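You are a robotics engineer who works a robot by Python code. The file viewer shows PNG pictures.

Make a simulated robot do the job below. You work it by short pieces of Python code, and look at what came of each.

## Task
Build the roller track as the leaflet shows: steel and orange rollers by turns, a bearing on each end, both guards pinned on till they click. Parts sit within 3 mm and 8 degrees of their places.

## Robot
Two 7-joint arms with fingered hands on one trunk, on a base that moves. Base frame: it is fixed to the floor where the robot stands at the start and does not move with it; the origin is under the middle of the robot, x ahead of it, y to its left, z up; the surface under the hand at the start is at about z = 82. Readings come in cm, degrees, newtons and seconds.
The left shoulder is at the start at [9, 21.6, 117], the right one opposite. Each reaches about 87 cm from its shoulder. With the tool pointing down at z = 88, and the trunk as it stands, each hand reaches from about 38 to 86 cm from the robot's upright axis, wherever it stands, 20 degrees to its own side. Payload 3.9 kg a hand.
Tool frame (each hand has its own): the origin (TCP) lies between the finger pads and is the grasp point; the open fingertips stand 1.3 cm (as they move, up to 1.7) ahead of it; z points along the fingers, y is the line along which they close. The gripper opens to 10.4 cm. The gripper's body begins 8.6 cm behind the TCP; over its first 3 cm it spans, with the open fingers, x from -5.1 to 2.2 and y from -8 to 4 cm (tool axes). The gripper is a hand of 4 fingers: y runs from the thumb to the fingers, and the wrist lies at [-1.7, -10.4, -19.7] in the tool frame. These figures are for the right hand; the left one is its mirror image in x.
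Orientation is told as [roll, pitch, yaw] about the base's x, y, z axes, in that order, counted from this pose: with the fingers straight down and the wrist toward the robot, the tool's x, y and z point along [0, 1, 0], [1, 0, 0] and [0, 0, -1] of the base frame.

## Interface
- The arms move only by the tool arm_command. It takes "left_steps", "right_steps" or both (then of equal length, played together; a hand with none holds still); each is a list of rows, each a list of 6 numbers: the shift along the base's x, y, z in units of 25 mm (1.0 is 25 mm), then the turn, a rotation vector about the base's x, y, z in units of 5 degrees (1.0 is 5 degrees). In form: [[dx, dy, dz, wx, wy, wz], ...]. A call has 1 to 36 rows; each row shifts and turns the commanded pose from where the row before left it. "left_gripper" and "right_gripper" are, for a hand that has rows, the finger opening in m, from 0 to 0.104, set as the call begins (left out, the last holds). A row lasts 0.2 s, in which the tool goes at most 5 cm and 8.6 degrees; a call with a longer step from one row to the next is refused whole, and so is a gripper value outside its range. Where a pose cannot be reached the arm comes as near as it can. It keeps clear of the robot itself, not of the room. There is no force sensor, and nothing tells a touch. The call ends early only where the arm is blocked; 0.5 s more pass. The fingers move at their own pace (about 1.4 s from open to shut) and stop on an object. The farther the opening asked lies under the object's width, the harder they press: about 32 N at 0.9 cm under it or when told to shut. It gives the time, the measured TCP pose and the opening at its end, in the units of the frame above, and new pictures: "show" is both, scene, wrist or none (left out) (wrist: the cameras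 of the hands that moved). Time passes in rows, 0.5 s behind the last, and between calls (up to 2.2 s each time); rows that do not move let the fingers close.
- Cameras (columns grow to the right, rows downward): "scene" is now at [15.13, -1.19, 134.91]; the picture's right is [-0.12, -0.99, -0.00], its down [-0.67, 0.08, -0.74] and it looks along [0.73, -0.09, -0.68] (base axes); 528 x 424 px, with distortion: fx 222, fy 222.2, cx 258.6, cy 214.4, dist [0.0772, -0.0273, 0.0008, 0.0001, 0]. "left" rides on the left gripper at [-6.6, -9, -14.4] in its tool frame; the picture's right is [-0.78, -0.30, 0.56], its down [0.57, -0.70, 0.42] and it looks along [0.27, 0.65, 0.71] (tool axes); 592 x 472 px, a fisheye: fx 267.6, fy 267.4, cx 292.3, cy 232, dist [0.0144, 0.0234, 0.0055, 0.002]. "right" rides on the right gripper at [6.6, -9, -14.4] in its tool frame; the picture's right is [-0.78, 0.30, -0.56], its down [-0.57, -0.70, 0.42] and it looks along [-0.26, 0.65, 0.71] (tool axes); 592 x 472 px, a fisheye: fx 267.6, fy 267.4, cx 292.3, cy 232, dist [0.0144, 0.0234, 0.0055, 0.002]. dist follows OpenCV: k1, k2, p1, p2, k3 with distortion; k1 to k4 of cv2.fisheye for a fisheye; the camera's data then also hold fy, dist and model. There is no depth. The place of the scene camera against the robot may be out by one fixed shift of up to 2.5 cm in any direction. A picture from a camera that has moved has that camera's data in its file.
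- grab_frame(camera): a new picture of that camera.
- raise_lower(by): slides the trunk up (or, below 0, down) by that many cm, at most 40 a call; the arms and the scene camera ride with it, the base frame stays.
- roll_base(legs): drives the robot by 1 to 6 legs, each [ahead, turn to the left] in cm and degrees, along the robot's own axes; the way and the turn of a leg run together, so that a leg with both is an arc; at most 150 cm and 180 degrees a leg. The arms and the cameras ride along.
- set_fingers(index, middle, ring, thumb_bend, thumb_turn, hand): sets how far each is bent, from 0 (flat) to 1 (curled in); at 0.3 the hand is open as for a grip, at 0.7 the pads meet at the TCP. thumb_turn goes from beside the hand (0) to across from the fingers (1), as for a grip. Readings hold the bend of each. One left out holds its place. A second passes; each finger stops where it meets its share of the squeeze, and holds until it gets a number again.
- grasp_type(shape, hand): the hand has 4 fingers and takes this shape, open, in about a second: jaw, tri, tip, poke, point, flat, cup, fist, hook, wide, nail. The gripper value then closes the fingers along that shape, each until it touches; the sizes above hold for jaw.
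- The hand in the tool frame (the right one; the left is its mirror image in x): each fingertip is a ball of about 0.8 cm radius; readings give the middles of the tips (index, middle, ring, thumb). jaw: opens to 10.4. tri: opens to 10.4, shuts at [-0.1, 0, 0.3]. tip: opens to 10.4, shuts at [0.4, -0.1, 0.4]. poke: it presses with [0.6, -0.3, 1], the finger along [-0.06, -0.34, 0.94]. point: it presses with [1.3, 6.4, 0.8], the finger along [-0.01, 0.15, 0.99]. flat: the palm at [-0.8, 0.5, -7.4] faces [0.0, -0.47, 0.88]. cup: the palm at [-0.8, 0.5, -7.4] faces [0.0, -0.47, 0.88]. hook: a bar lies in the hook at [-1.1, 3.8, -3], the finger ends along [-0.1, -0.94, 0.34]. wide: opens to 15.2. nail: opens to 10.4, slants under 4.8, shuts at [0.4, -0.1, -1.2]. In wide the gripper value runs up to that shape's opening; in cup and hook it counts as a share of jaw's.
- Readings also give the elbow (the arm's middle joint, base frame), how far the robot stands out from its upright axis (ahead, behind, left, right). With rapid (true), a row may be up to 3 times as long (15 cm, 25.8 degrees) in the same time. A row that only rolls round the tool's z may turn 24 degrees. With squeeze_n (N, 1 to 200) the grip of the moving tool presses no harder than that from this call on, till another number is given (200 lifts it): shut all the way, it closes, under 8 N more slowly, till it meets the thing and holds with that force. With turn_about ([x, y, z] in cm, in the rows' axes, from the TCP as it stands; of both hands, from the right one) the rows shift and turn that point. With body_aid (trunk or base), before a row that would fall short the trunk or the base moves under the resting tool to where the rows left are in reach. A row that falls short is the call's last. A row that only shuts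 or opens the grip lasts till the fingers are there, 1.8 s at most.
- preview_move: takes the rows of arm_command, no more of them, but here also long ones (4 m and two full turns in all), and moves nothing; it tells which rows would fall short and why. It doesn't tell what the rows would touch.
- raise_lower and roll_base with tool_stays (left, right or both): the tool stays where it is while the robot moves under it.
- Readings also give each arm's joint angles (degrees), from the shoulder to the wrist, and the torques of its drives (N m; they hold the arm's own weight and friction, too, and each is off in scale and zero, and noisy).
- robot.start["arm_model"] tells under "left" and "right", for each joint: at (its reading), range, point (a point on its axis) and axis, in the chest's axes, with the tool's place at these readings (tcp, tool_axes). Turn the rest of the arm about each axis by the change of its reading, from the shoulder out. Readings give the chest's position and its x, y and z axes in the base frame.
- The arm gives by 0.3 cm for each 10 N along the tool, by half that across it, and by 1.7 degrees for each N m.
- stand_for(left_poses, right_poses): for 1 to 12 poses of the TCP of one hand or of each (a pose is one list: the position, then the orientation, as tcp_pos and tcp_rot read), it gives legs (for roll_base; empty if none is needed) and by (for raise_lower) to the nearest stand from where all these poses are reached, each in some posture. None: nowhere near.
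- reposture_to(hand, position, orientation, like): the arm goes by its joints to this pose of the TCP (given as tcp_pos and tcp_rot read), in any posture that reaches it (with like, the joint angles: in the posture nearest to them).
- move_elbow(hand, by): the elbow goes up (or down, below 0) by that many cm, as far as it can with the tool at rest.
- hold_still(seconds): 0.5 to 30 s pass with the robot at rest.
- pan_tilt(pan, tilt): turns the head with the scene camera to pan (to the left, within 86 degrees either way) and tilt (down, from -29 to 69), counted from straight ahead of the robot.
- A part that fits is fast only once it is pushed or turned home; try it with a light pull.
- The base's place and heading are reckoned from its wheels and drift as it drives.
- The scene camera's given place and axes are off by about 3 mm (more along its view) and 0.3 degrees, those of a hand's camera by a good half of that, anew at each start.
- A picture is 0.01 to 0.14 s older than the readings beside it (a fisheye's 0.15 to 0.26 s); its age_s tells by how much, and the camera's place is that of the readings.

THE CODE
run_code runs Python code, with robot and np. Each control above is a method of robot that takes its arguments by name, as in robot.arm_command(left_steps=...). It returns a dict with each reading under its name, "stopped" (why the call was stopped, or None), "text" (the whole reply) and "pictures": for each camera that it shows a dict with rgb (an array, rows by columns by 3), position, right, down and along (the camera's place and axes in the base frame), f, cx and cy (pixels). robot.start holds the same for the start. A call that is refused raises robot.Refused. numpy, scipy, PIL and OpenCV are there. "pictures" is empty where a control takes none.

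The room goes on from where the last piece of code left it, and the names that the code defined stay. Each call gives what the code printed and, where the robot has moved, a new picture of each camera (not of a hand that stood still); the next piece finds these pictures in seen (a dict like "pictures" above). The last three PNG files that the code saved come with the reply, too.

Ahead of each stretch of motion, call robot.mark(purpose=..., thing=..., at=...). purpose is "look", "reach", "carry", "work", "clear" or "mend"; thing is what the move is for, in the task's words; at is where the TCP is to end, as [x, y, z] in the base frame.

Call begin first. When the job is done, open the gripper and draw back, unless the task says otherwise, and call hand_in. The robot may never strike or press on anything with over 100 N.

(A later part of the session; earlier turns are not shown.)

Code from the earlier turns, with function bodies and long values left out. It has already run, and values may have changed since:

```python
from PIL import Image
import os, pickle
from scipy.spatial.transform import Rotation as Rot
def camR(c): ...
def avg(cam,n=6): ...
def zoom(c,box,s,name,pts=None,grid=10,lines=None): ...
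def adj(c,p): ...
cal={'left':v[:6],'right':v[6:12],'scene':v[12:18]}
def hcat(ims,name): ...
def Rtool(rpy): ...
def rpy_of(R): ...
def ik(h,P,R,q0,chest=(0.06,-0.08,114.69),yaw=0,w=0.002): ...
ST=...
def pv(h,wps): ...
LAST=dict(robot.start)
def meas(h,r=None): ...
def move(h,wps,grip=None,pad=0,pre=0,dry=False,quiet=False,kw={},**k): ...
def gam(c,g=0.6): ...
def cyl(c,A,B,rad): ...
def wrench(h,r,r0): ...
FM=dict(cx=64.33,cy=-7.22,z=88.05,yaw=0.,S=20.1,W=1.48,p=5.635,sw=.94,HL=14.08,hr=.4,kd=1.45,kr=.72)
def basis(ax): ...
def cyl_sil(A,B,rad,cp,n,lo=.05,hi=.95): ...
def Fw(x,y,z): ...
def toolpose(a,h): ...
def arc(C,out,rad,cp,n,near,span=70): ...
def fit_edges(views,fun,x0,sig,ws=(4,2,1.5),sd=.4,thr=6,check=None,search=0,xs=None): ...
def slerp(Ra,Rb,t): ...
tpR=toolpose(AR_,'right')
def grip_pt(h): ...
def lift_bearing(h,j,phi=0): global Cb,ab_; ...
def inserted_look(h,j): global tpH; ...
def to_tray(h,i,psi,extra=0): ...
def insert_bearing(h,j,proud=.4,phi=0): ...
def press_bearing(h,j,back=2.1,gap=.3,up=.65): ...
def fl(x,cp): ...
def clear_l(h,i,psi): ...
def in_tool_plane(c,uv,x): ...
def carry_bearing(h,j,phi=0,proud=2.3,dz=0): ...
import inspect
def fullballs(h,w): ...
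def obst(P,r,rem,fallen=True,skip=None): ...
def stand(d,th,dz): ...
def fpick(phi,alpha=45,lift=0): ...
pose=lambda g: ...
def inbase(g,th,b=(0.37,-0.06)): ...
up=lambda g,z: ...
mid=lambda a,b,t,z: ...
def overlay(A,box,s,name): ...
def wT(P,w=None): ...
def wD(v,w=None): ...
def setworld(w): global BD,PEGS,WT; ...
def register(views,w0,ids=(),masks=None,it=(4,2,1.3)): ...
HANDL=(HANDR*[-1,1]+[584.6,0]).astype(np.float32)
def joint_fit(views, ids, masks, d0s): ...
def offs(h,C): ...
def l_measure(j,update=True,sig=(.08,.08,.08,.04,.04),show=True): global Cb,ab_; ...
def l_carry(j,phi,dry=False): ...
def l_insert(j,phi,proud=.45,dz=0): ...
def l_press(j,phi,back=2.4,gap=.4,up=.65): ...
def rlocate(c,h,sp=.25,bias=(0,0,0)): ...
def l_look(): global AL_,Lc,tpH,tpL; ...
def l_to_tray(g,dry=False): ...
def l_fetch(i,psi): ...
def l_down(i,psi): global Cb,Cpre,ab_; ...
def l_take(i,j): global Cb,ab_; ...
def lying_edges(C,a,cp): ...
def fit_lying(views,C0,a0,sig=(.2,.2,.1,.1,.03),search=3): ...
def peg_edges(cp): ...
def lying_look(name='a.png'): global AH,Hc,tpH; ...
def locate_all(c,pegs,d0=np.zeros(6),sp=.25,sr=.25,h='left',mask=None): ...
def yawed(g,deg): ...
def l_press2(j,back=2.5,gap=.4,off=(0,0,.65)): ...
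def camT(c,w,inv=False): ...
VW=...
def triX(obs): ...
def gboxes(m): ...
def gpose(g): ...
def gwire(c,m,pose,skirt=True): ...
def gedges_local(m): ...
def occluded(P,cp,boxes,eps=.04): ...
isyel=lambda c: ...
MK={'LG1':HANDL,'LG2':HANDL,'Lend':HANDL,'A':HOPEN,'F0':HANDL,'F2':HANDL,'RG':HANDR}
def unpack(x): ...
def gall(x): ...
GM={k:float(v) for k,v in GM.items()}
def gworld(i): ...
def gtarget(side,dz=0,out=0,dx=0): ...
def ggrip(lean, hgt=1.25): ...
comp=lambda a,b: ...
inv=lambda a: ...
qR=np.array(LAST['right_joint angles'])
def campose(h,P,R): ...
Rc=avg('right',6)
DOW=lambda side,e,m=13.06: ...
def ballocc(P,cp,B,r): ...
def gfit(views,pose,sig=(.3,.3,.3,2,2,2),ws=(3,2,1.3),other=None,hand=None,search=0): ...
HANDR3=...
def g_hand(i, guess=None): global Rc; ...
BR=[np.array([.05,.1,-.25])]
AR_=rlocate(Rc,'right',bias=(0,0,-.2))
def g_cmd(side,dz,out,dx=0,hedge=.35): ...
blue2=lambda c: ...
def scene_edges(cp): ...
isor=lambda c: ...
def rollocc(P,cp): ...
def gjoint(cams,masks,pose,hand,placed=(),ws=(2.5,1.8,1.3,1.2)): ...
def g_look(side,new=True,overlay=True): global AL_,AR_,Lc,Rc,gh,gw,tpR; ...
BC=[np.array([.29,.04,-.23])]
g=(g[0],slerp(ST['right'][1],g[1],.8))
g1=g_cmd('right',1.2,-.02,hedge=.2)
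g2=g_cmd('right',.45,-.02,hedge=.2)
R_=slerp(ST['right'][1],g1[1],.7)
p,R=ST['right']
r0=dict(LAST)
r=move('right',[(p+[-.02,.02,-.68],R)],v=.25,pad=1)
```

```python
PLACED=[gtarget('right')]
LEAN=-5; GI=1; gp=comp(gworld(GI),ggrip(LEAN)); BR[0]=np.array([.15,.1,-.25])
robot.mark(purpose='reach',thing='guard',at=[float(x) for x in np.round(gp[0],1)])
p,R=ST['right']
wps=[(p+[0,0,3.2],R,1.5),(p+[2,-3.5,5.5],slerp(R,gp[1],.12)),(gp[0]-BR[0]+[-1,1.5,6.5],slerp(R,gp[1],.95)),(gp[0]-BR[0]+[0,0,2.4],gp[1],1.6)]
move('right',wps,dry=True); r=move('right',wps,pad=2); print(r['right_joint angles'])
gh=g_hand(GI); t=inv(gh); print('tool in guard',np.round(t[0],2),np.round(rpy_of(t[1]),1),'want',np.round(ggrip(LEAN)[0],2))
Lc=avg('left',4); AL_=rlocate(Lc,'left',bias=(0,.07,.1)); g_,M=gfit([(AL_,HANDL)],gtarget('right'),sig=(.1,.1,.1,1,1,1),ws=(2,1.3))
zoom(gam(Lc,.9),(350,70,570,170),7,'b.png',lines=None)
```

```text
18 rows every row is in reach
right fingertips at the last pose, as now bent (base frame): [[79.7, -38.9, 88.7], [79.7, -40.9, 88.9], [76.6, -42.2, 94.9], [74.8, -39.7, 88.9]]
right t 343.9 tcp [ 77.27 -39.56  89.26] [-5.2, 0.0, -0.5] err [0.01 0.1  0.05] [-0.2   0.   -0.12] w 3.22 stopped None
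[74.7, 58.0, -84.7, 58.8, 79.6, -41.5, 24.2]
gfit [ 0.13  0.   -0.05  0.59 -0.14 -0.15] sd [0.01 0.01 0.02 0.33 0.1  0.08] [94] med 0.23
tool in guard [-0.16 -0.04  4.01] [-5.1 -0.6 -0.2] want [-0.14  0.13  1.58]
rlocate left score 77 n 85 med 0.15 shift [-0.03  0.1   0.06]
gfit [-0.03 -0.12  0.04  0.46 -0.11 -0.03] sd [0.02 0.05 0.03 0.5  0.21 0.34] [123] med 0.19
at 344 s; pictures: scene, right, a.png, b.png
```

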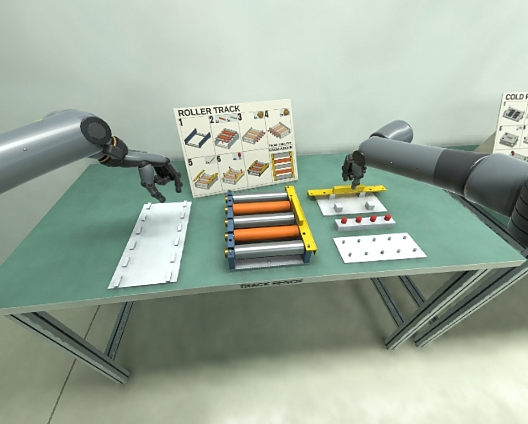

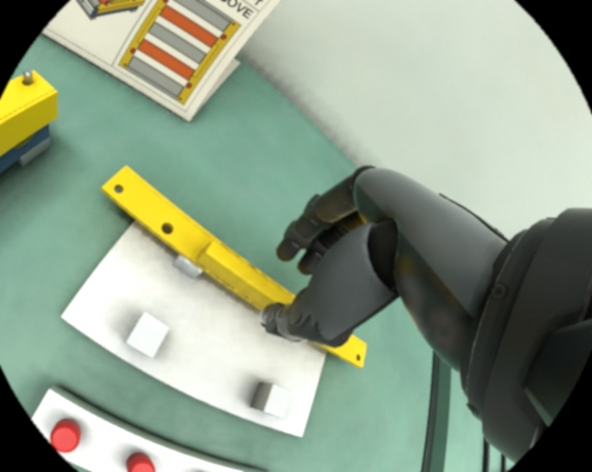

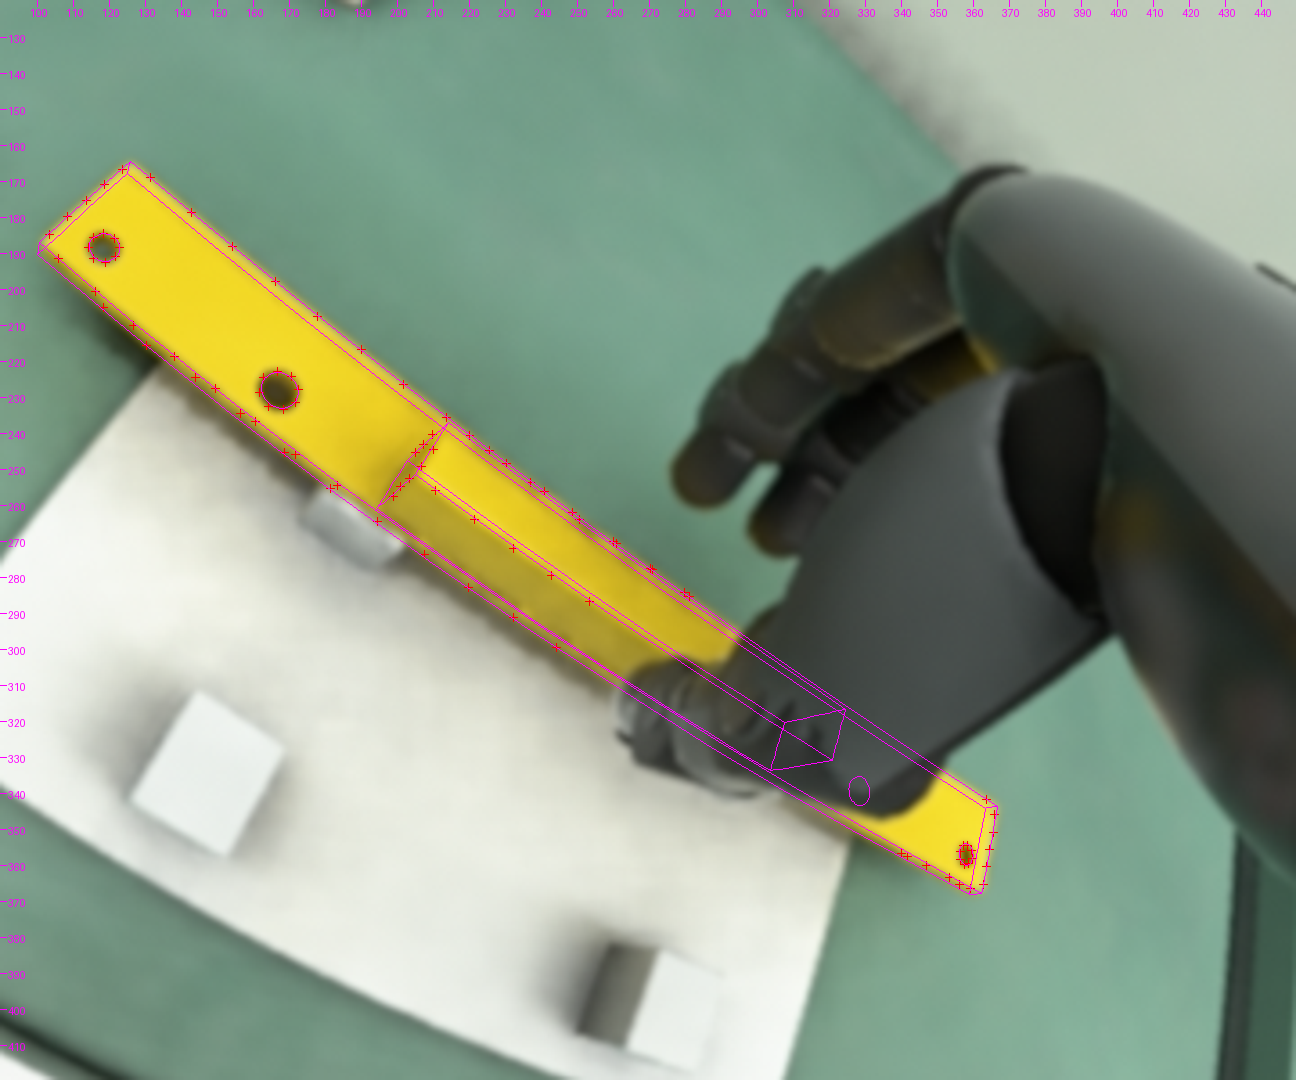

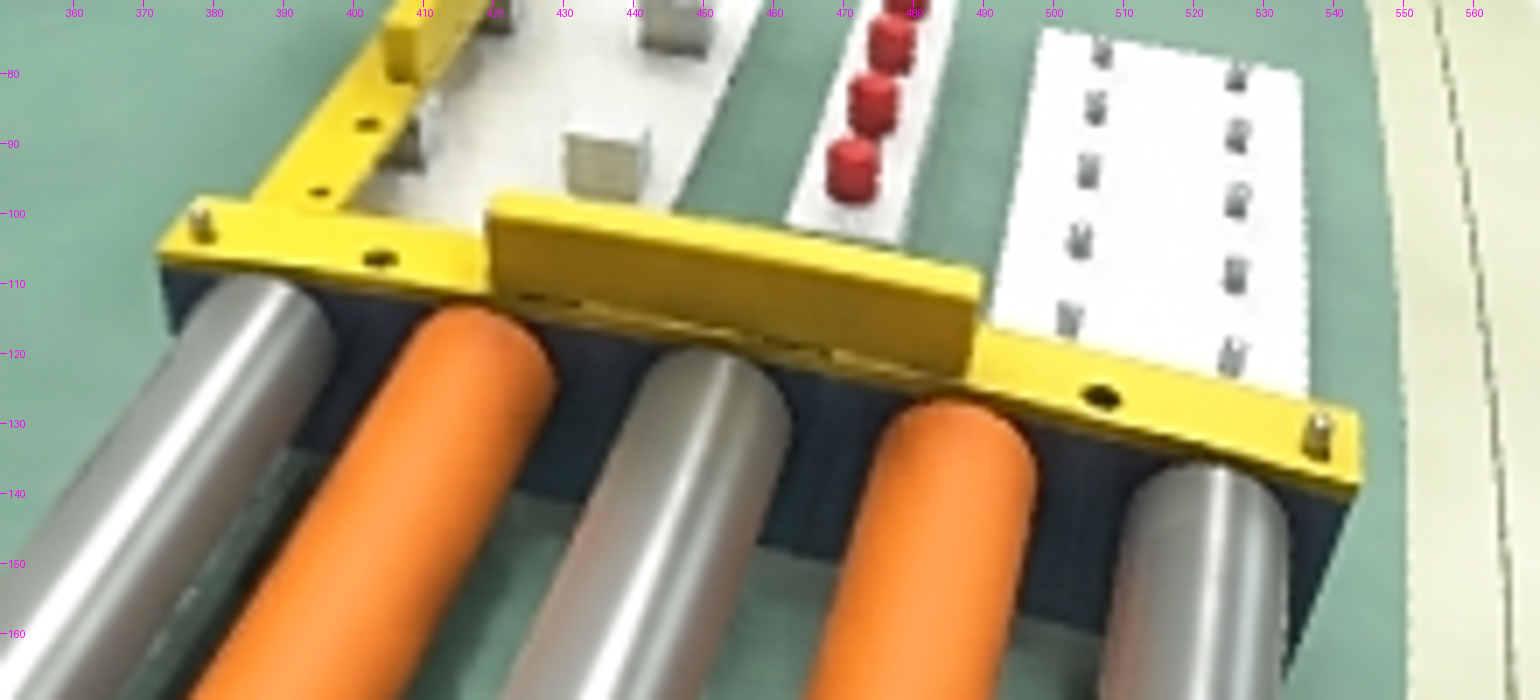

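```python
p,R=ST['right']
r=move('right',[(p+[-.08,.15,-2.4],R)],v=1.1,pad=2)
gh=g_hand(GI); t=inv(gh); print('tool in guard',np.round(t[0],2),np.round(rpy_of(t[1]),1))
if abs(t[0][2]-1.6)<.25 and abs(t[0][0]+.25)<.35:
    r=move('right',[],grip=0,pad=1,kw=dict(squeeze_n=25)); print(r['right_fingertips'])
    gh=g_hand(GI,gh); t=inv(gh); print('tool in guard',np.round(t[0],2),np.round(rpy_of(t[1]),1))
    if abs(t[0][2]-1.6)<.3 and abs(rpy_of(t[1])[2])<4:
        robot.mark(purpose='carry',thing='guard',at=[float(x) for x in np.round(comp(gtarget('left'),inv(gh))[0],1)])
        p,R=ST['right']; r=move('right',[(p+[0,0,1.2],R,.8),(p+[0,0,4.5],R)],v=1.6,pad=1); print(r['right_fingertips'])
        gh=g_hand(GI,gh); t=inv(gh); print('tool in guard',np.round(t[0],2),np.round(rpy_of(t[1]),1))
```

```text
right t 345.6 tcp [ 77.23 -39.59  86.84] [-5.2, 0.0, -0.5] err [ 0.05 -0.08  0.03] [-0.2   0.   -0.12] w 3.22 stopped None
gfit [ 0.06  0.   -0.05  0.47 -0.16 -0.12] sd [0.01 0.01 0.02 0.29 0.09 0.08] [85] med 0.19
tool in guard [-0.22  0.04  1.59] [-5.  -0.5 -0.2]
right t 347.1 tcp [ 77.22 -39.58  86.86] [-5.2, 0.0, -0.5] err [ 0.04 -0.07  0.05] [-0.2   0.   -0.12] w 0.67 stopped None
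[[0.75, 0.85, 0.37], [-1.11, 0.86, 0.37], [-2.94, -0.66, -5.48], [-0.04, -1.61, 0.34]]
gfit [-0.04 -0.28  0.05  0.02  0.   -0.05] sd [0.01 0.01 0.02 0.3  0.08 0.07] [83] med 0.14
tool in guard [0.06 0.08 1.64] [-5.  -0.5 -0.2]
right t 349.0 tcp [ 77.12 -39.8   91.41] [-5.2, 0.0, -0.5] err [-0.06 -0.29  0.1 ] [-0.2   0.   -0.12] w 0.36 stopped None
[[0.75, 0.85, 0.37], [-1.11, 0.86, 0.37], [-3.04, -0.44, -6.2], [-0.14, -1.45, 0.33]]
gfit [-0.06  0.11 -0.02  2.39 -1.48 -0.21] sd [0.01 0.01 0.02 0.31 0.09 0.08] [84] med 0.16
tool in guard [-0.12  0.1   1.61] [-3.6 -2.9 -0.3]
at 349 s; pictures: scene, right, a.png
```

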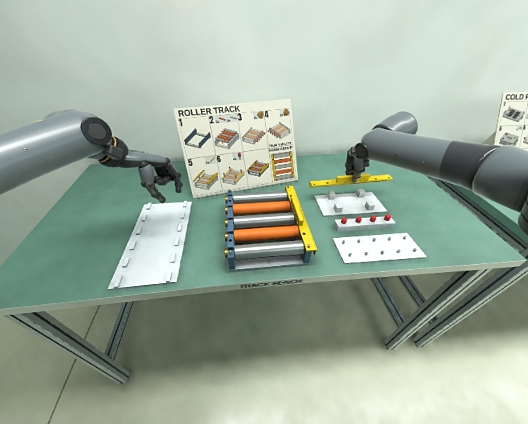

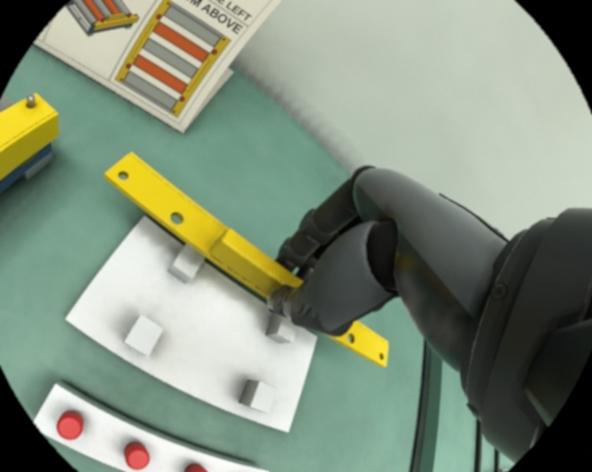

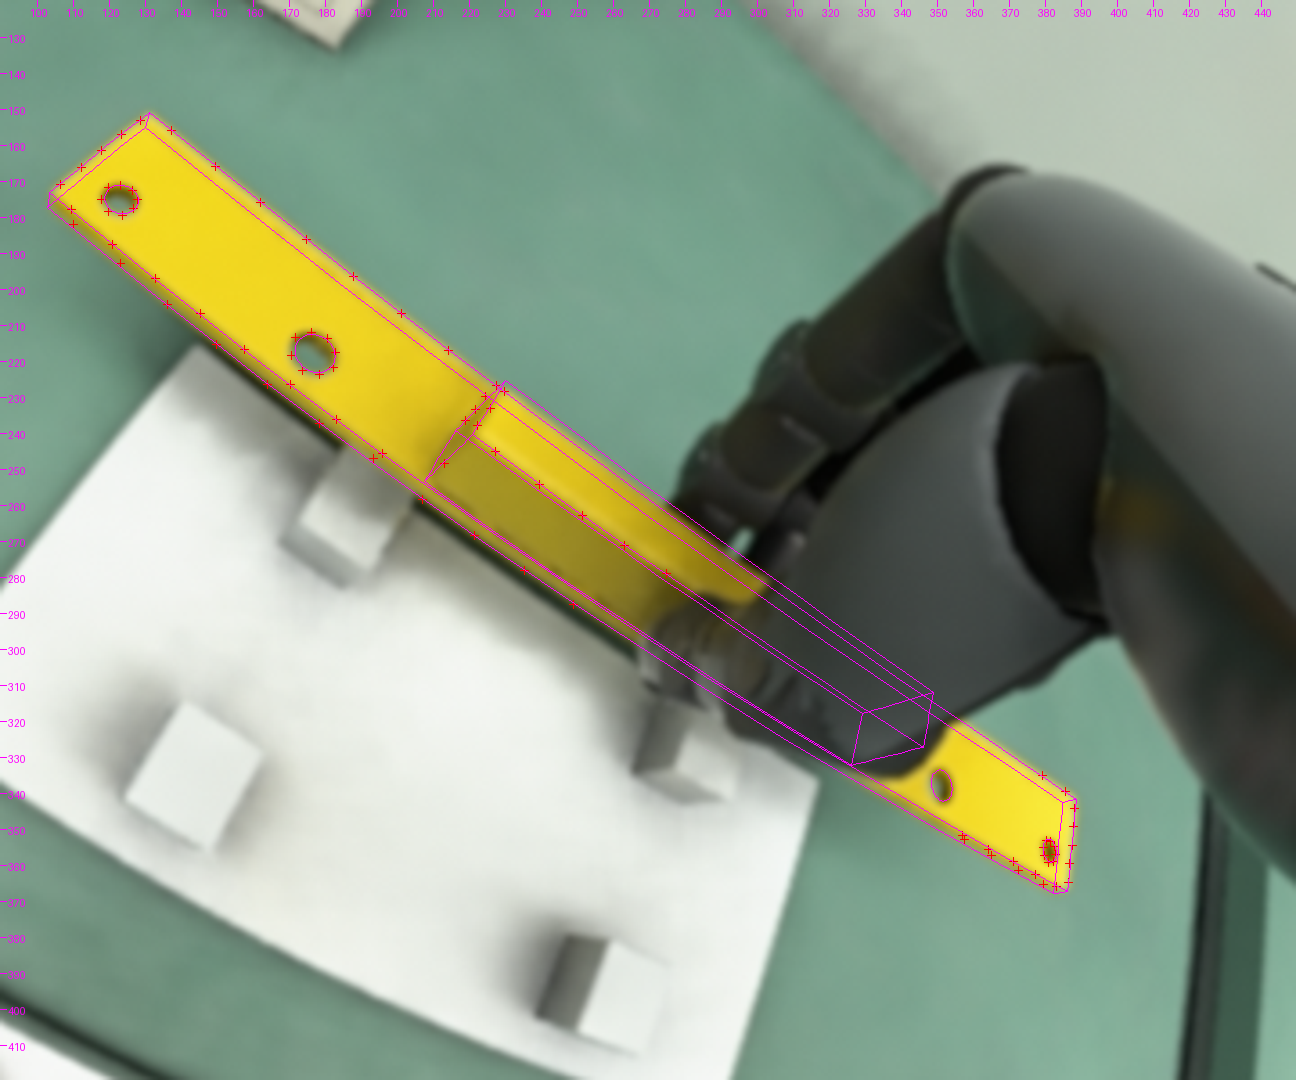

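```python
b=comp(gtarget('left',3.0,.6),inv(gh)); b=(b[0]-[.2,.1,-.2],b[1]); p,R=ST['right']
wps=[(np.r_[p[:2]+[-.8,1.5],97],slerp(R,b[1],.06)),(np.r_[b[0][:2]+[.6,-2],97.3],slerp(R,b[1],.96)),(b[0],b[1],1.3)]
move('right',wps,dry=True,w=5,v=3.2)
r=move('right',wps,pad=2,w=5,v=3.2); print(r['right_joint angles'])
BC[0]=np.array([.2,.05,-.15]); g_look('left')
```

```text
23 rows every row is in reach
right fingertips at the last pose, as now bent (base frame): [[63.3, 3.7, 92.9], [65.1, 3.8, 93.0], [66.6, 2.1, 99.8], [64.1, 1.5, 93.0]]
right t 354.0 tcp [64.1   2.89 93.33] [-3.6, -3.0, 89.4] err [ 0.05 -0.02 -0.02] [ 0.1  -0.04  0.14] w 0.37 stopped None
[78.6, 37.8, -67.9, 75.5, 109.6, -58.1, -45.0]
numpy/_core/fromnumeric.py:3860: RuntimeWarning: Mean of empty slice.
  return _methods._mean(a, axis=axis, dtype=dtype,
numpy/_core/_methods.py:144: RuntimeWarning: invalid value encountered in scalar divide
  ret = ret.dtype.type(ret / rcount)
rlocate left score 0 n 0 med nan shift [0. 0. 0.]
gfit [ 0.03  0.01  0.02 -0.24 -0.29  0.55] sd [0.01 0.01 0.02 0.31 0.1  0.08] [84] med 0.21
joint [-0.16  0.02 -0.04 -0.29  0.14 -0.21 -0.06 -0.09 -0.01  0.03  0.14 -0.24
 -0.17  0.02 -0.16  0.13 -0.12 -0.05] sd [0.01 0.02 0.03 0.29 0.11 0.08] [(83, 107), (116, 25)] med 0.22
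near hole bottom - dowel foot: dx,out,dz [0.04 0.58 2.93]
far  hole bottom - dowel foot: dx,out,dz [0.04 0.29 3.05]
guard turn [ 0.05 -0.25 -0.65] true-cmd [ 0.29 -0.08 -0.18] tool in guard [-0.13  0.04  1.64] [-3.2 -2.9  0.3]
at 354 s; pictures: scene, right, a.png
```

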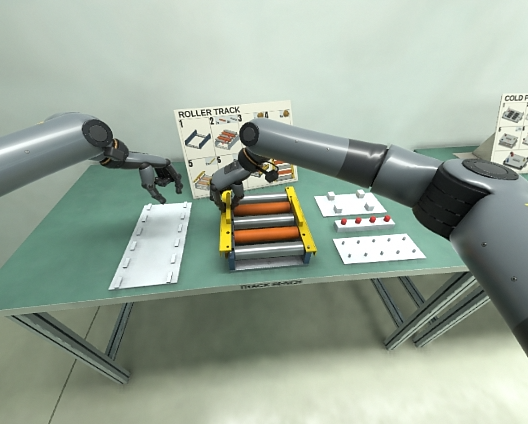

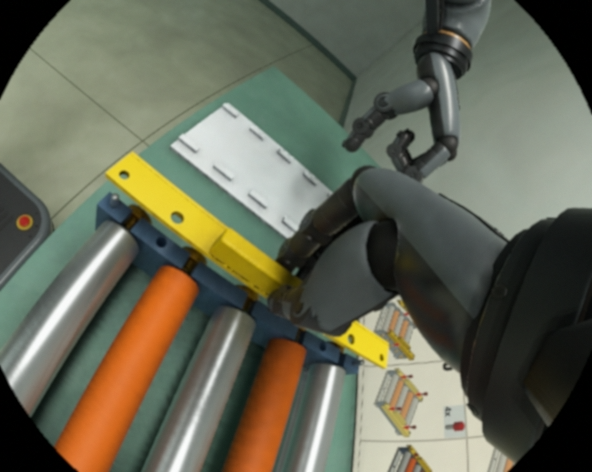

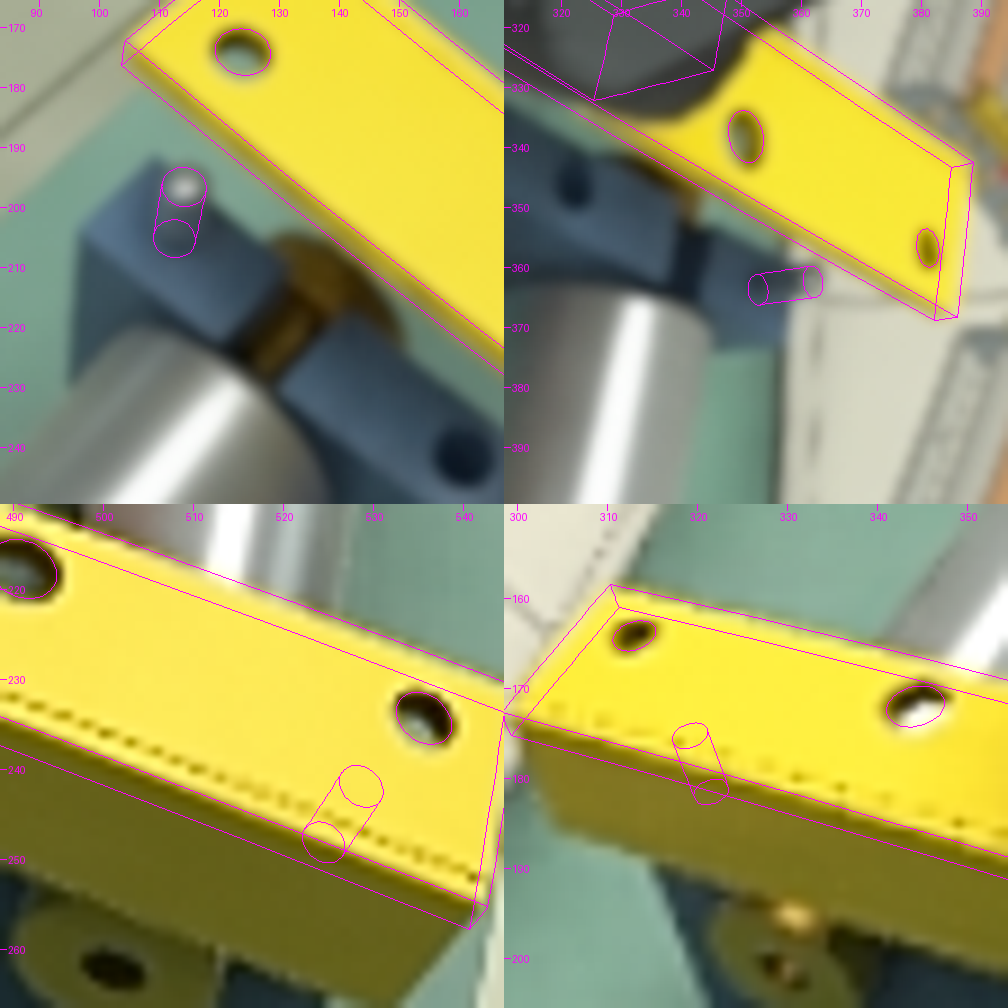

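```python
_se=scene_edges
def scene_edges(cp):
    P,T,K=_se(cp); Pl,Tl=gedges_local(GM)
    for p,R in PLACED: P=np.vstack([P,p+Pl@R.T]);T=np.vstack([T,Tl@R.T]);K=np.r_[K,np.full(len(Pl),8)]
    return P,T,K
src=inspect.getsource(gjoint).replace("np.where(K==9,y,","np.where(K>=8,y,"); exec(src)
src=inspect.getsource(g_look).replace("AL_=rlocate(Lc,'left',bias=(0,.07,.15));","AL_=adj(Lc,cal['left']); AL_['position']=AL_['position']+[-.05,.1,.07];"); exec(src)
g_look('left',new=False)
g=g_cmd('left',1.65,.12); r0=dict(LAST)
r=move('right',[(g[0]+[0,.15,.6],g[1]),g],v=.5,w=1.,pad=2,rnd=.3); print(wrench('right',r,r0)[:2])
g_look('left')
```

```text
gfit [-0.02 -0.   -0.01 -0.26  0.11 -0.06] sd [0.01 0.01 0.02 0.31 0.1  0.08] [84] med 0.21
joint [-0.08 -0.   -0.07 -0.19  0.02 -0.29 -0.02 -0.02  0.01  0.09  0.11 -0.22
 -0.12 -0.04 -0.06  0.15 -0.07 -0.23] sd [0.01 0.02 0.02 0.28 0.09 0.06] [(81, 109), (117, 92)] med 0.21
near hole bottom - dowel foot: dx,out,dz [0.03 0.62 2.88]
far  hole bottom - dowel foot: dx,out,dz [0.03 0.29 3.05]
guard turn [ 0.15 -0.38 -0.73] true-cmd [ 0.29 -0.07 -0.19] tool in guard [-0.14  0.02  1.66] [-3.1 -2.8  0.4]
right t 355.5 tcp [63.97  2.58 92.02] [-3.1, -2.9, 89.9] err [-0.08  0.01 -0.01] [ 0.15  0.08 -0.07] w 0.37 stopped None
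(array([-0.7,  0.2,  0.1]), array([-0.09, -0.19, -0.19]))
gfit [-0.05 -0.02 -0.01  0.16  0.16 -0.04] sd [0.01 0.01 0.02 0.31 0.09 0.07] [82] med 0.16
joint [ 0.11  0.01 -0.07 -0.06  0.06 -0.    0.05  0.09  0.08  0.01  0.03 -0.07
 -0.1   0.03 -0.1   0.16 -0.05 -0.12] sd [0.01 0.02 0.02 0.29 0.09 0.07] [(82, 66), (118, 89)] med 0.2
near hole bottom - dowel foot: dx,out,dz [-0.04  0.23  1.72]
far  hole bottom - dowel foot: dx,out,dz [-0.04  0.23  1.59]
guard turn [-0.15  0.3  -0.01] true-cmd [ 0.19  0.06 -0.18] tool in guard [-0.13  0.07  1.66] [-3.3 -3.   0.3]
at 356 s; pictures: scene, right, a.png
```

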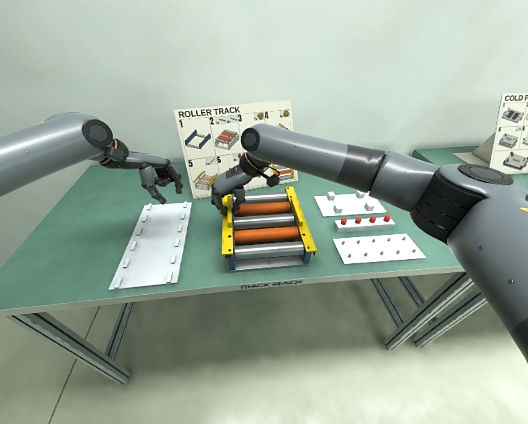

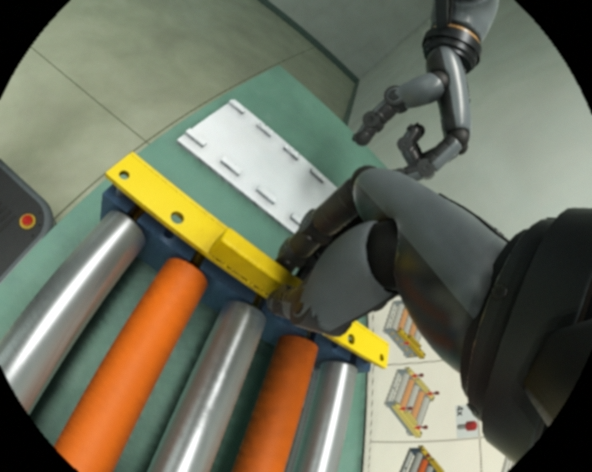

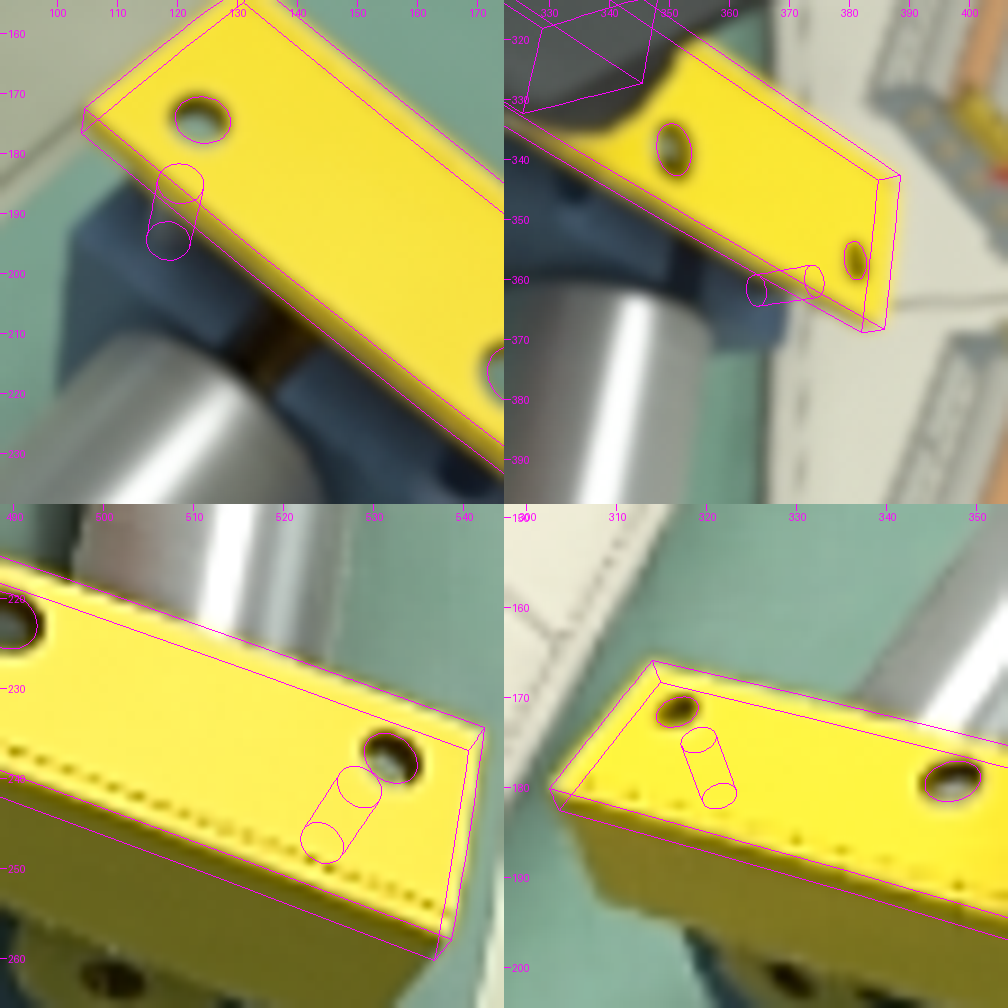

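```python
g1=g_cmd('left',1.4,.0,hedge=.2); g2=g_cmd('left',.45,.02,hedge=.2); R_=slerp(ST['right'][1],g1[1],.6)
r0=dict(LAST); r=move('right',[(g1[0],R_),(g2[0],R_)],v=.22,w=.6,pad=2,rnd=.08); print(wrench('right',r,r0)[:2])
g_look('left')
```

```text
right t 357.6 tcp [64.    2.41 90.77] [-3.6, -2.9, 90.0] err [-0.06  0.06 -0.05] [ 0.06 -0.24 -0.  ] w 0.33 stopped None
(array([-2.9,  0.3,  1. ]), array([ 0.45, -0.58, -0.31]))
gfit [ 0.02  0.03  0.03 -0.78 -0.9   0.09] sd [0.01 0.01 0.02 0.31 0.1  0.08] [82] med 0.23
joint [-0.07 -0.14 -0.11 -0.22  0.25  0.09 -0.08  0.08 -0.04  0.06  0.25 -0.05
 -0.16  0.05 -0.04  0.07  0.   -0.06] sd [0.02 0.04 0.03 0.3  0.13 0.1 ] [(78, 36), (115, 97)] med 0.19
near hole bottom - dowel foot: dx,out,dz [-0.    0.06  0.06]
far  hole bottom - dowel foot: dx,out,dz [-0.    0.08  0.55]
guard turn [ 0.56 -1.06  0.05] true-cmd [ 0.2   0.08 -0.3 ] tool in guard [-0.14  0.04  1.69] [-2.4 -2.2  0.3]
at 358 s; pictures: scene, right, a.png
```

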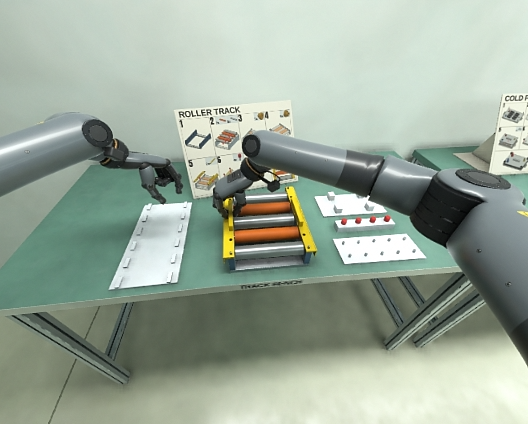

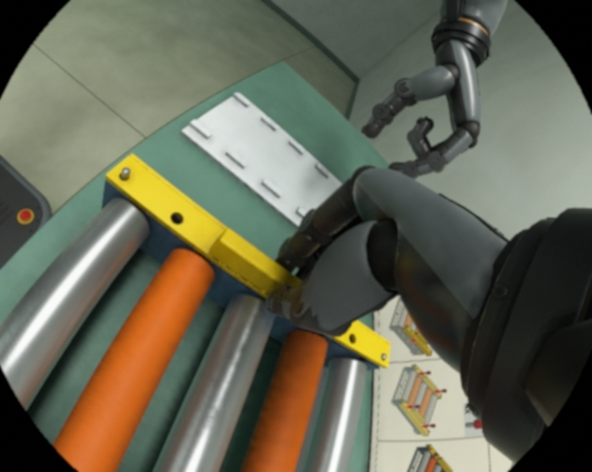

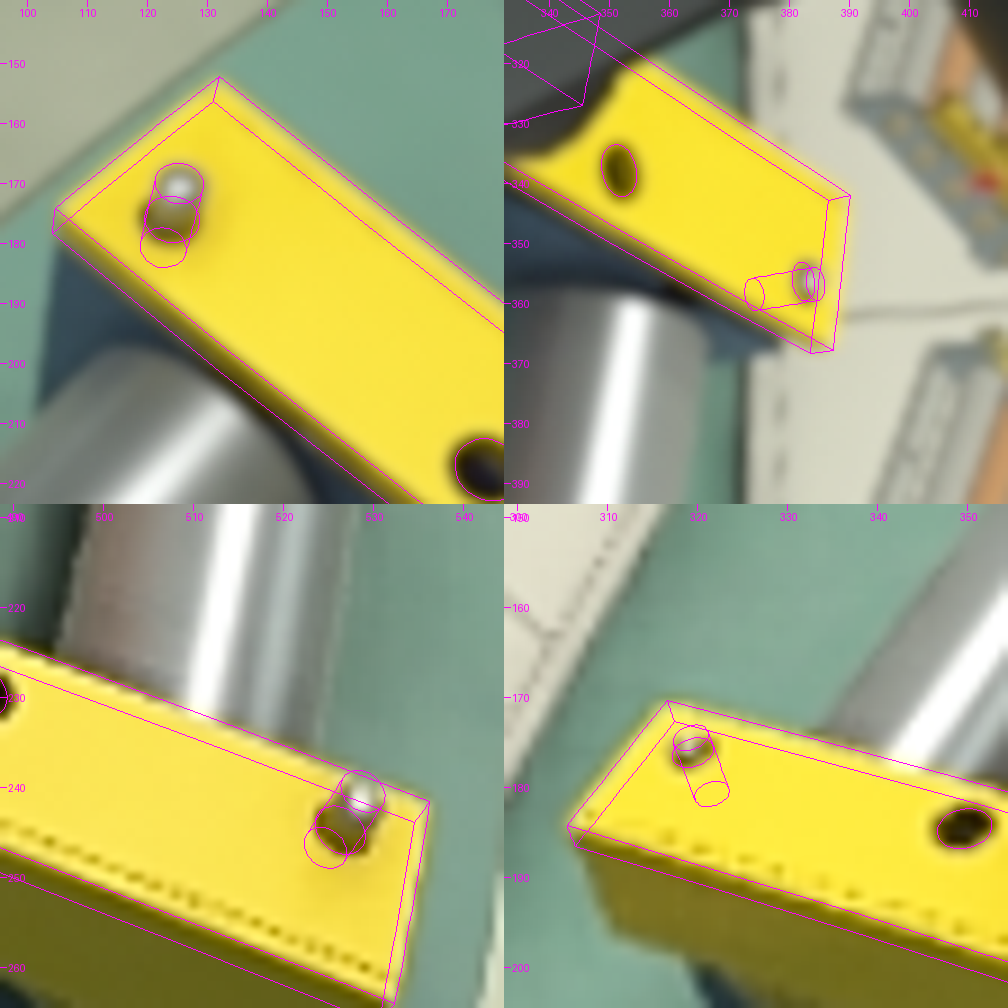

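```python
p,R=ST['right']; r0=dict(LAST)
r=move('right',[(p+[0,0,-.52],Rot.from_euler('y',1.,degrees=True).as_matrix()@R)],v=.25,w=.6,pad=1); print(wrench('right',r,r0)[:2])
g_look('left')
if abs(gw[0][2]-gtarget('left')[0][2])<.12:
    robot.mark(purpose='clear',thing='guard',at=[float(x) for x in np.round(ST['right'][0]+[0,0,5],1)])
    move('right',[],grip=3.2,pad=1)
```

```text
right t 358.9 tcp [64.    2.48 90.38] [-2.6, -2.7, 90.0] err [-0.06  0.13  0.08] [-0.14 -0.24  0.05] w 0.33 stopped None
(array([2.1, 1.8, 2.1]), array([0.11, 0.24, 0.14]))
gfit [-0.01  0.01  0.01  0.2   0.04  0.12] sd [0.01 0.02 0.02 0.31 0.11 0.08] [79] med 0.19
joint [-0.09  0.02  0.02 -0.11  0.2   0.07  0.   -0.06 -0.03 -0.04  0.15 -0.07
 -0.19  0.05 -0.03  0.06 -0.04 -0.06] sd [0.02 0.07 0.04 0.3  0.13 0.12] [(77, 33), (111, 95)] med 0.17
near hole bottom - dowel foot: dx,out,dz [-0.05  0.07 -0.03]
far  hole bottom - dowel foot: dx,out,dz [-0.04  0.09 -0.  ]
guard turn [ 0.25 -0.07  0.05] true-cmd [ 0.17  0.08 -0.09] tool in guard [-0.16  0.06  1.69] [-2.5 -2.5  0.4]
right t 360.5 tcp [64.05  2.32 90.29] [-2.5, -2.6, 90.0] err [-0.01 -0.03 -0.01] [-0.24 -0.14  0.05] w 3.32 stopped None
at 361 s; pictures: scene, right, a.png
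```

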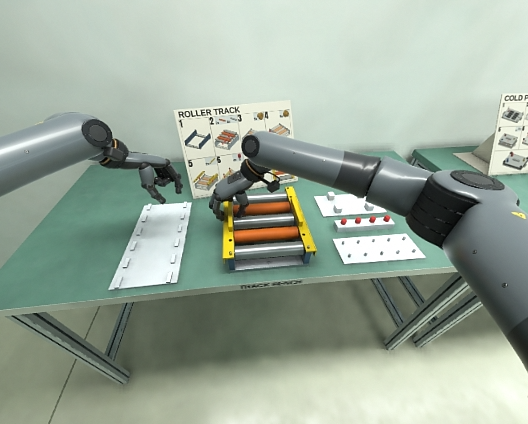

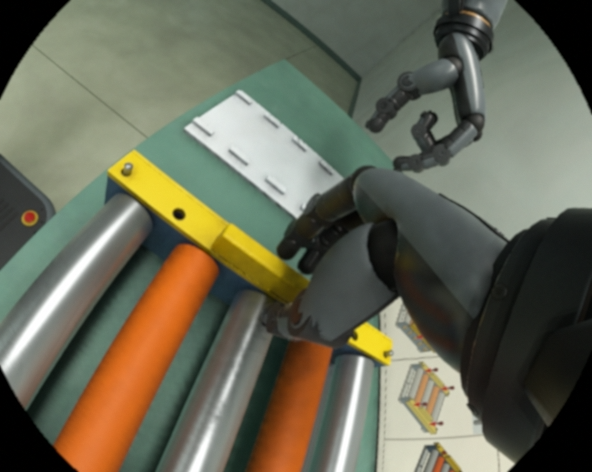

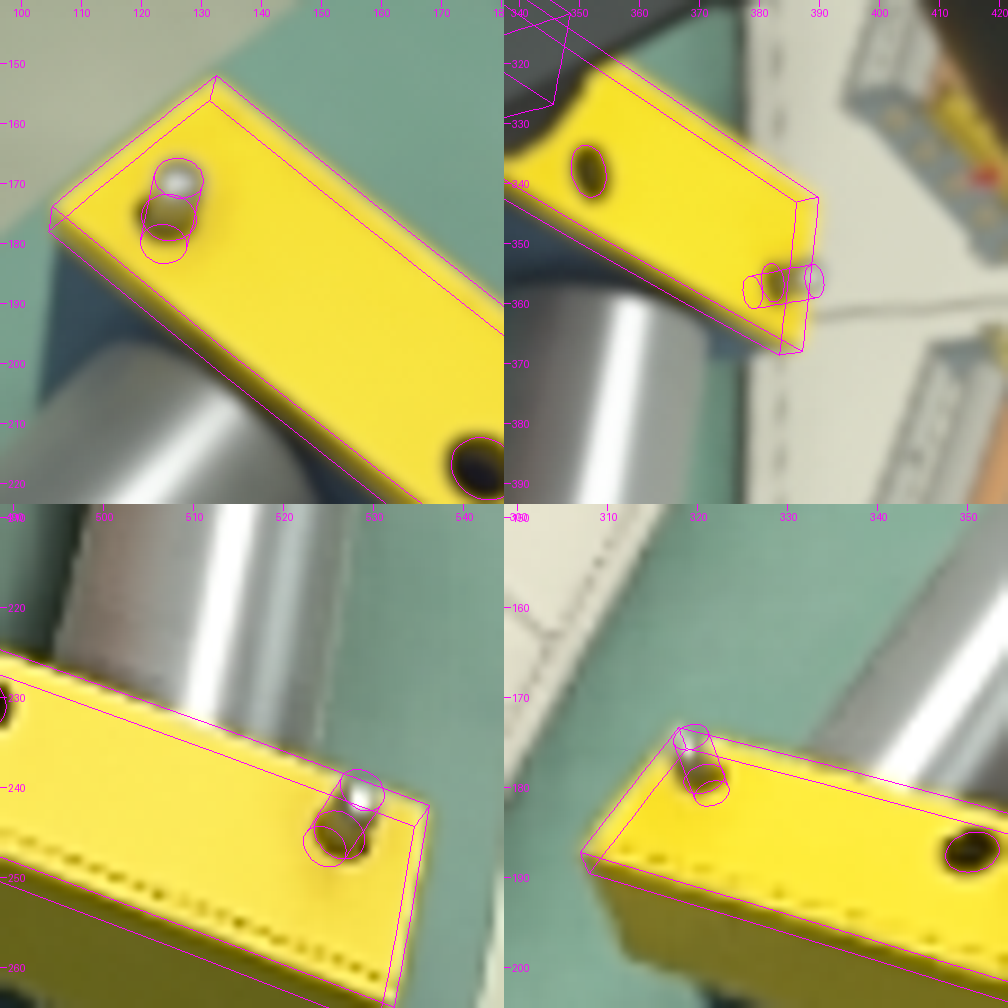

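```python
PLACED=[gtarget('right'),gtarget('left')]
isred=lambda c:(c[:,0]>c[:,1]*1.7+10)&(c[:,0]>c[:,2]*1.6+10)&(c[:,1]<c[:,2]*1.6+12)
redchk=lambda a,b:isred(a)|isred(b)
PM=dict(R=.7,H=1.52,r=.35,L=1.6)
def head_edges(B,a,m,cp):
    # B centre of the head's underside, a up
    Tp=B+a*m['H']; L=[arc(Tp,a,m['R']-.05,cp,7,False,60),arc(B,-a,m['R']-.03,cp,7,True,60),cyl_sil(B,Tp,m['R'],cp,4,.2,.8)]
    return np.vstack([l[0] for l in L]),np.vstack([l[1] for l in L])
Z=np.array([0,0,1.])
def f(x,cp):
    m=dict(R=x[9],H=x[10]); E=[head_edges(np.r_[x[2*k:2*k+2],x[8]],Z,m,cp) for k in range(4)]; return np.vstack([e[0] for e in E]),np.vstack([e[1] for e in E])
x0=np.r_[63.2,-32.4,63.2,-37,63.2,-41.6,63.2,-46.2,83.85,.7,1.52]
vs=[(VW[k],MK.get(k,HANDR3)) for k in('LG1','LG2','F0','F2','RG','RP')]
x,sg,q,M=fit_edges(vs,f,x0,[.3]*11,ws=(3,2,1.3),sd=.5,thr=8,check=redchk); print(np.round(x,2),q)
PINo=[np.r_[x[2*k:2*k+2],x[8]] for k in range(4)]; PM.update(R=x[9],H=x[10]); PIN=[wT(p) for p in PINo]; print(np.round(PIN,2))
ims=[]
for k,box in(('LG2',(280,140,430,235)),('F0',(280,170,340,320)),('RP',(110,310,330,440))):
    c=VW[k]; s_=600/max(box[2]-box[0],box[3]-box[1]); zoom(gam(c,1),box,s_,'b.png',lines=sum([cyl(c,p,p+Z*PM['H'],PM['R']) for p in PINo],[])); ims.append(Image.open('b.png').copy())
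hcat(ims,'a.png'); os.remove('b.png')
HOLE={(s,e):Fw(e*8.435,(-1 if s=='right' else 1)*(FM['S']/2+.03),.42) for s in('left','right') for e in(-1,1)}
q0=np.array(LAST['right_joint angles'])
for k,ys in((('left',1),(55,70,85)),(('left',-1),(55,70,85)),(('right',1),(-65,-50,45,70)),(('right',-1),(-65,-50,45,70))):
    print(k,[(y,round(e,1),np.round(q[[1,3,5,6]]).astype(int).tolist()) for y in ys for q,e in[ik('right',HOLE[k]+[0,0,1.4],Rtool([0,0,y]),qR)]])
```

```text
[ 63.16 -32.46  63.12 -37.09  63.11 -41.7   63.1  -46.33  84.07   0.77
   1.53] (466, 0.23)
[[ 63.01 -32.64  84.07]
 [ 62.96 -37.26  84.07]
 [ 62.93 -41.88  84.07]
 [ 62.89 -46.5   84.07]]
('left', 1) [(55, np.float64(0.0), [20, 55, -60, -15]), (70, np.float64(0.0), [13, 38, -67, -42]), (85, np.float64(1.2), [8, 21, -71, -64])]
('left', -1) [(55, np.float64(0.0), [41, 110, -63, 17]), (70, np.float64(0.0), [40, 105, -64, -4]), (85, np.float64(0.0), [37, 98, -69, -24])]
('right', 1) [(-65, np.float64(0.0), [26, 60, -100, 105]), (-50, np.float64(0.0), [31, 70, -94, 94]), (45, np.float64(0.0), [43, 72, -62, -16]), (70, np.float64(0.0), [34, 50, -76, -53])]
('right', -1) [(-65, np.float64(0.0), [53, 114, -112, 135]), (-50, np.float64(0.0), [49, 117, -112, 112]), (45, np.float64(0.0), [69, 120, -57, 8]), (70, np.float64(0.0), [63, 110, -67, -27])]
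at 361 s; pictures: a.png
```

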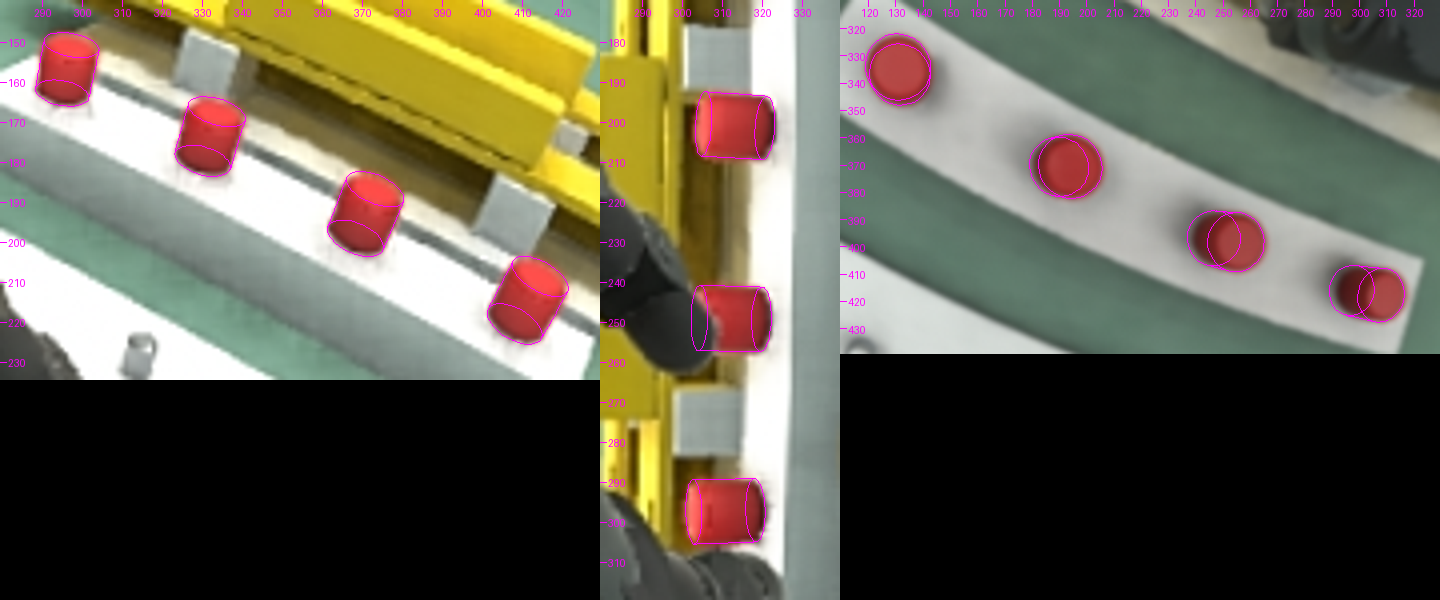

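```python
PG=np.array([-.17,.3,1.42])     # underside of the head in the tool frame
def ppose(B,yaw,dz=0,pg=None,a=None):
    R=Rtool([0,0,yaw])
    if a is not None: R=Rot.align_vectors([Z],[R@a])[0].as_matrix()@R
    return B+[0,0,dz]-R@(PG if pg is None else pg),R
PREM=[0,1,2,3]
def pin_look(name='a.png',search=6):
    global Rc,AR_,tpR
    Rc=avg('right',6); a0=adj(Rc,cal['right']); a0['position']=a0['position']+BP[0]
    def f(d,cp):
        a=adj(a0,d); E=[head_edges(PIN[k],Z,PM,a0['position']) for k in PREM]; P=np.vstack([e[0] for e in E]);T=np.vstack([e[1] for e in E])
        Q=camR(a0).T@camR(a); return (P-a['position'])@Q.T+a0['position'],T@Q.T
    d,sg,q,M=fit_edges([(a0,HANDR3)],f,np.zeros(6),[.15]*3+[.15]*3,ws=(2.5,2,1.5),sd=.5,thr=6,check=redchk,search=search)
    AR_=adj(a0,d); tpR=toolpose(AR_,'right'); print('pins',q,np.round(d,2),np.round(sg,2),'true-read',np.round(tpR[0]-meas('right')[0],2),'true-cmd',np.round(tpR[0]-ST['right'][0],2))
    zoom(gam(Rc,.8),(170,200,370,420),4.5,name,lines=sum([cyl(AR_,PIN[k],PIN[k]+Z*PM['H'],PM['R']) for k in PREM],[]),pts=M[0][0][M[0][2]])
BP=[np.array([.15,.1,-.2])]
def to_pin(k,yaw,first=3.2):
    g=ppose(PIN[k],yaw,3.0); g=(g[0]-[.15,.1,-.25],g[1]); p,R=ST['right']; d=basis((g[0]-p)*[1,1,0])
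    robot.mark(purpose='reach',thing='pin',at=[float(x) for x in np.round(ppose(PIN[k],yaw)[0],1)])
    wps=[(p+[0,0,first],R,1.5),(np.r_[(p+d*2)[:2],95],slerp(R,g[1],.1)),(np.r_[(g[0]-d*2)[:2],94.5],slerp(R,g[1],.95)),(g[0],g[1],1.6)]
    move('right',wps,grip=2.7,pad=2); print(LAST['right_fingertips']); pin_look()
p,R=ST['right']; g=ppose(PIN[0],55); pv('right',[(p+[0,0,5],R),up(g,9),g])
move('right',[(p+[0,0,2.2],R)],v=1.5,quiet=True) if False else None
def to_pin(k,yaw,grip=2.7,first=3.2):
    g=ppose(PIN[k],yaw,3.0); g=(g[0]-[.15,.1,-.25],g[1]); p,R=ST['right']; d=basis((g[0]-p)*[1,1,0])
    robot.mark(purpose='reach',thing='pin',at=[float(x) for x in np.round(ppose(PIN[k],yaw)[0],1)])
    wps=[(p+[0,0,first],R,1.5),(np.r_[(p+d*2)[:2],95],slerp(R,g[1],.1)),(np.r_[(g[0]-d*2)[:2],94.5],slerp(R,g[1],.95)),(g[0],g[1],1.6)]
    move('right',wps,grip=grip,pad=2); print(LAST['right_fingertips']); pin_look()
to_pin(0,55,2.8)
```

```text
right (array([ 62.70170522, -32.78672911,  85.48560265]), array([[-0.81915204,  0.57357644,  0.        ],
       [ 0.57357644,  0.81915204,  0.        ],
       [ 0.        ,  0.        , -1.        ]])) -> every row is in reach
right fingertips at the last pose, as now bent (base frame): [[63.3, -30.3, 85.1], [64.9, -31.5, 85.1], [64.7, -35.1, 90.9], [61.2, -34.9, 85.2]]
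right t 364.4 tcp [ 62.39 -33.    88.64] [0.1, 0.0, 55.0] err [-0.16 -0.11 -0.1 ] [ 0.06  0.08 -0.  ] w 2.57 stopped None
[[0.89, 2.14, 0.44], [-1.06, 2.26, 0.43], [-3.04, -0.7, -5.38], [-0.05, -2.14, 0.27]]
pins (56, 0.29) [-0.01  0.12 -0.27  0.04  0.02 -0.11] [0.05 0.05 0.04 0.13 0.13 0.1 ] true-read [ 0.12 -0.1  -0.13] true-cmd [-0.05 -0.21 -0.22]
at 364 s; pictures: scene, right, a.png
```

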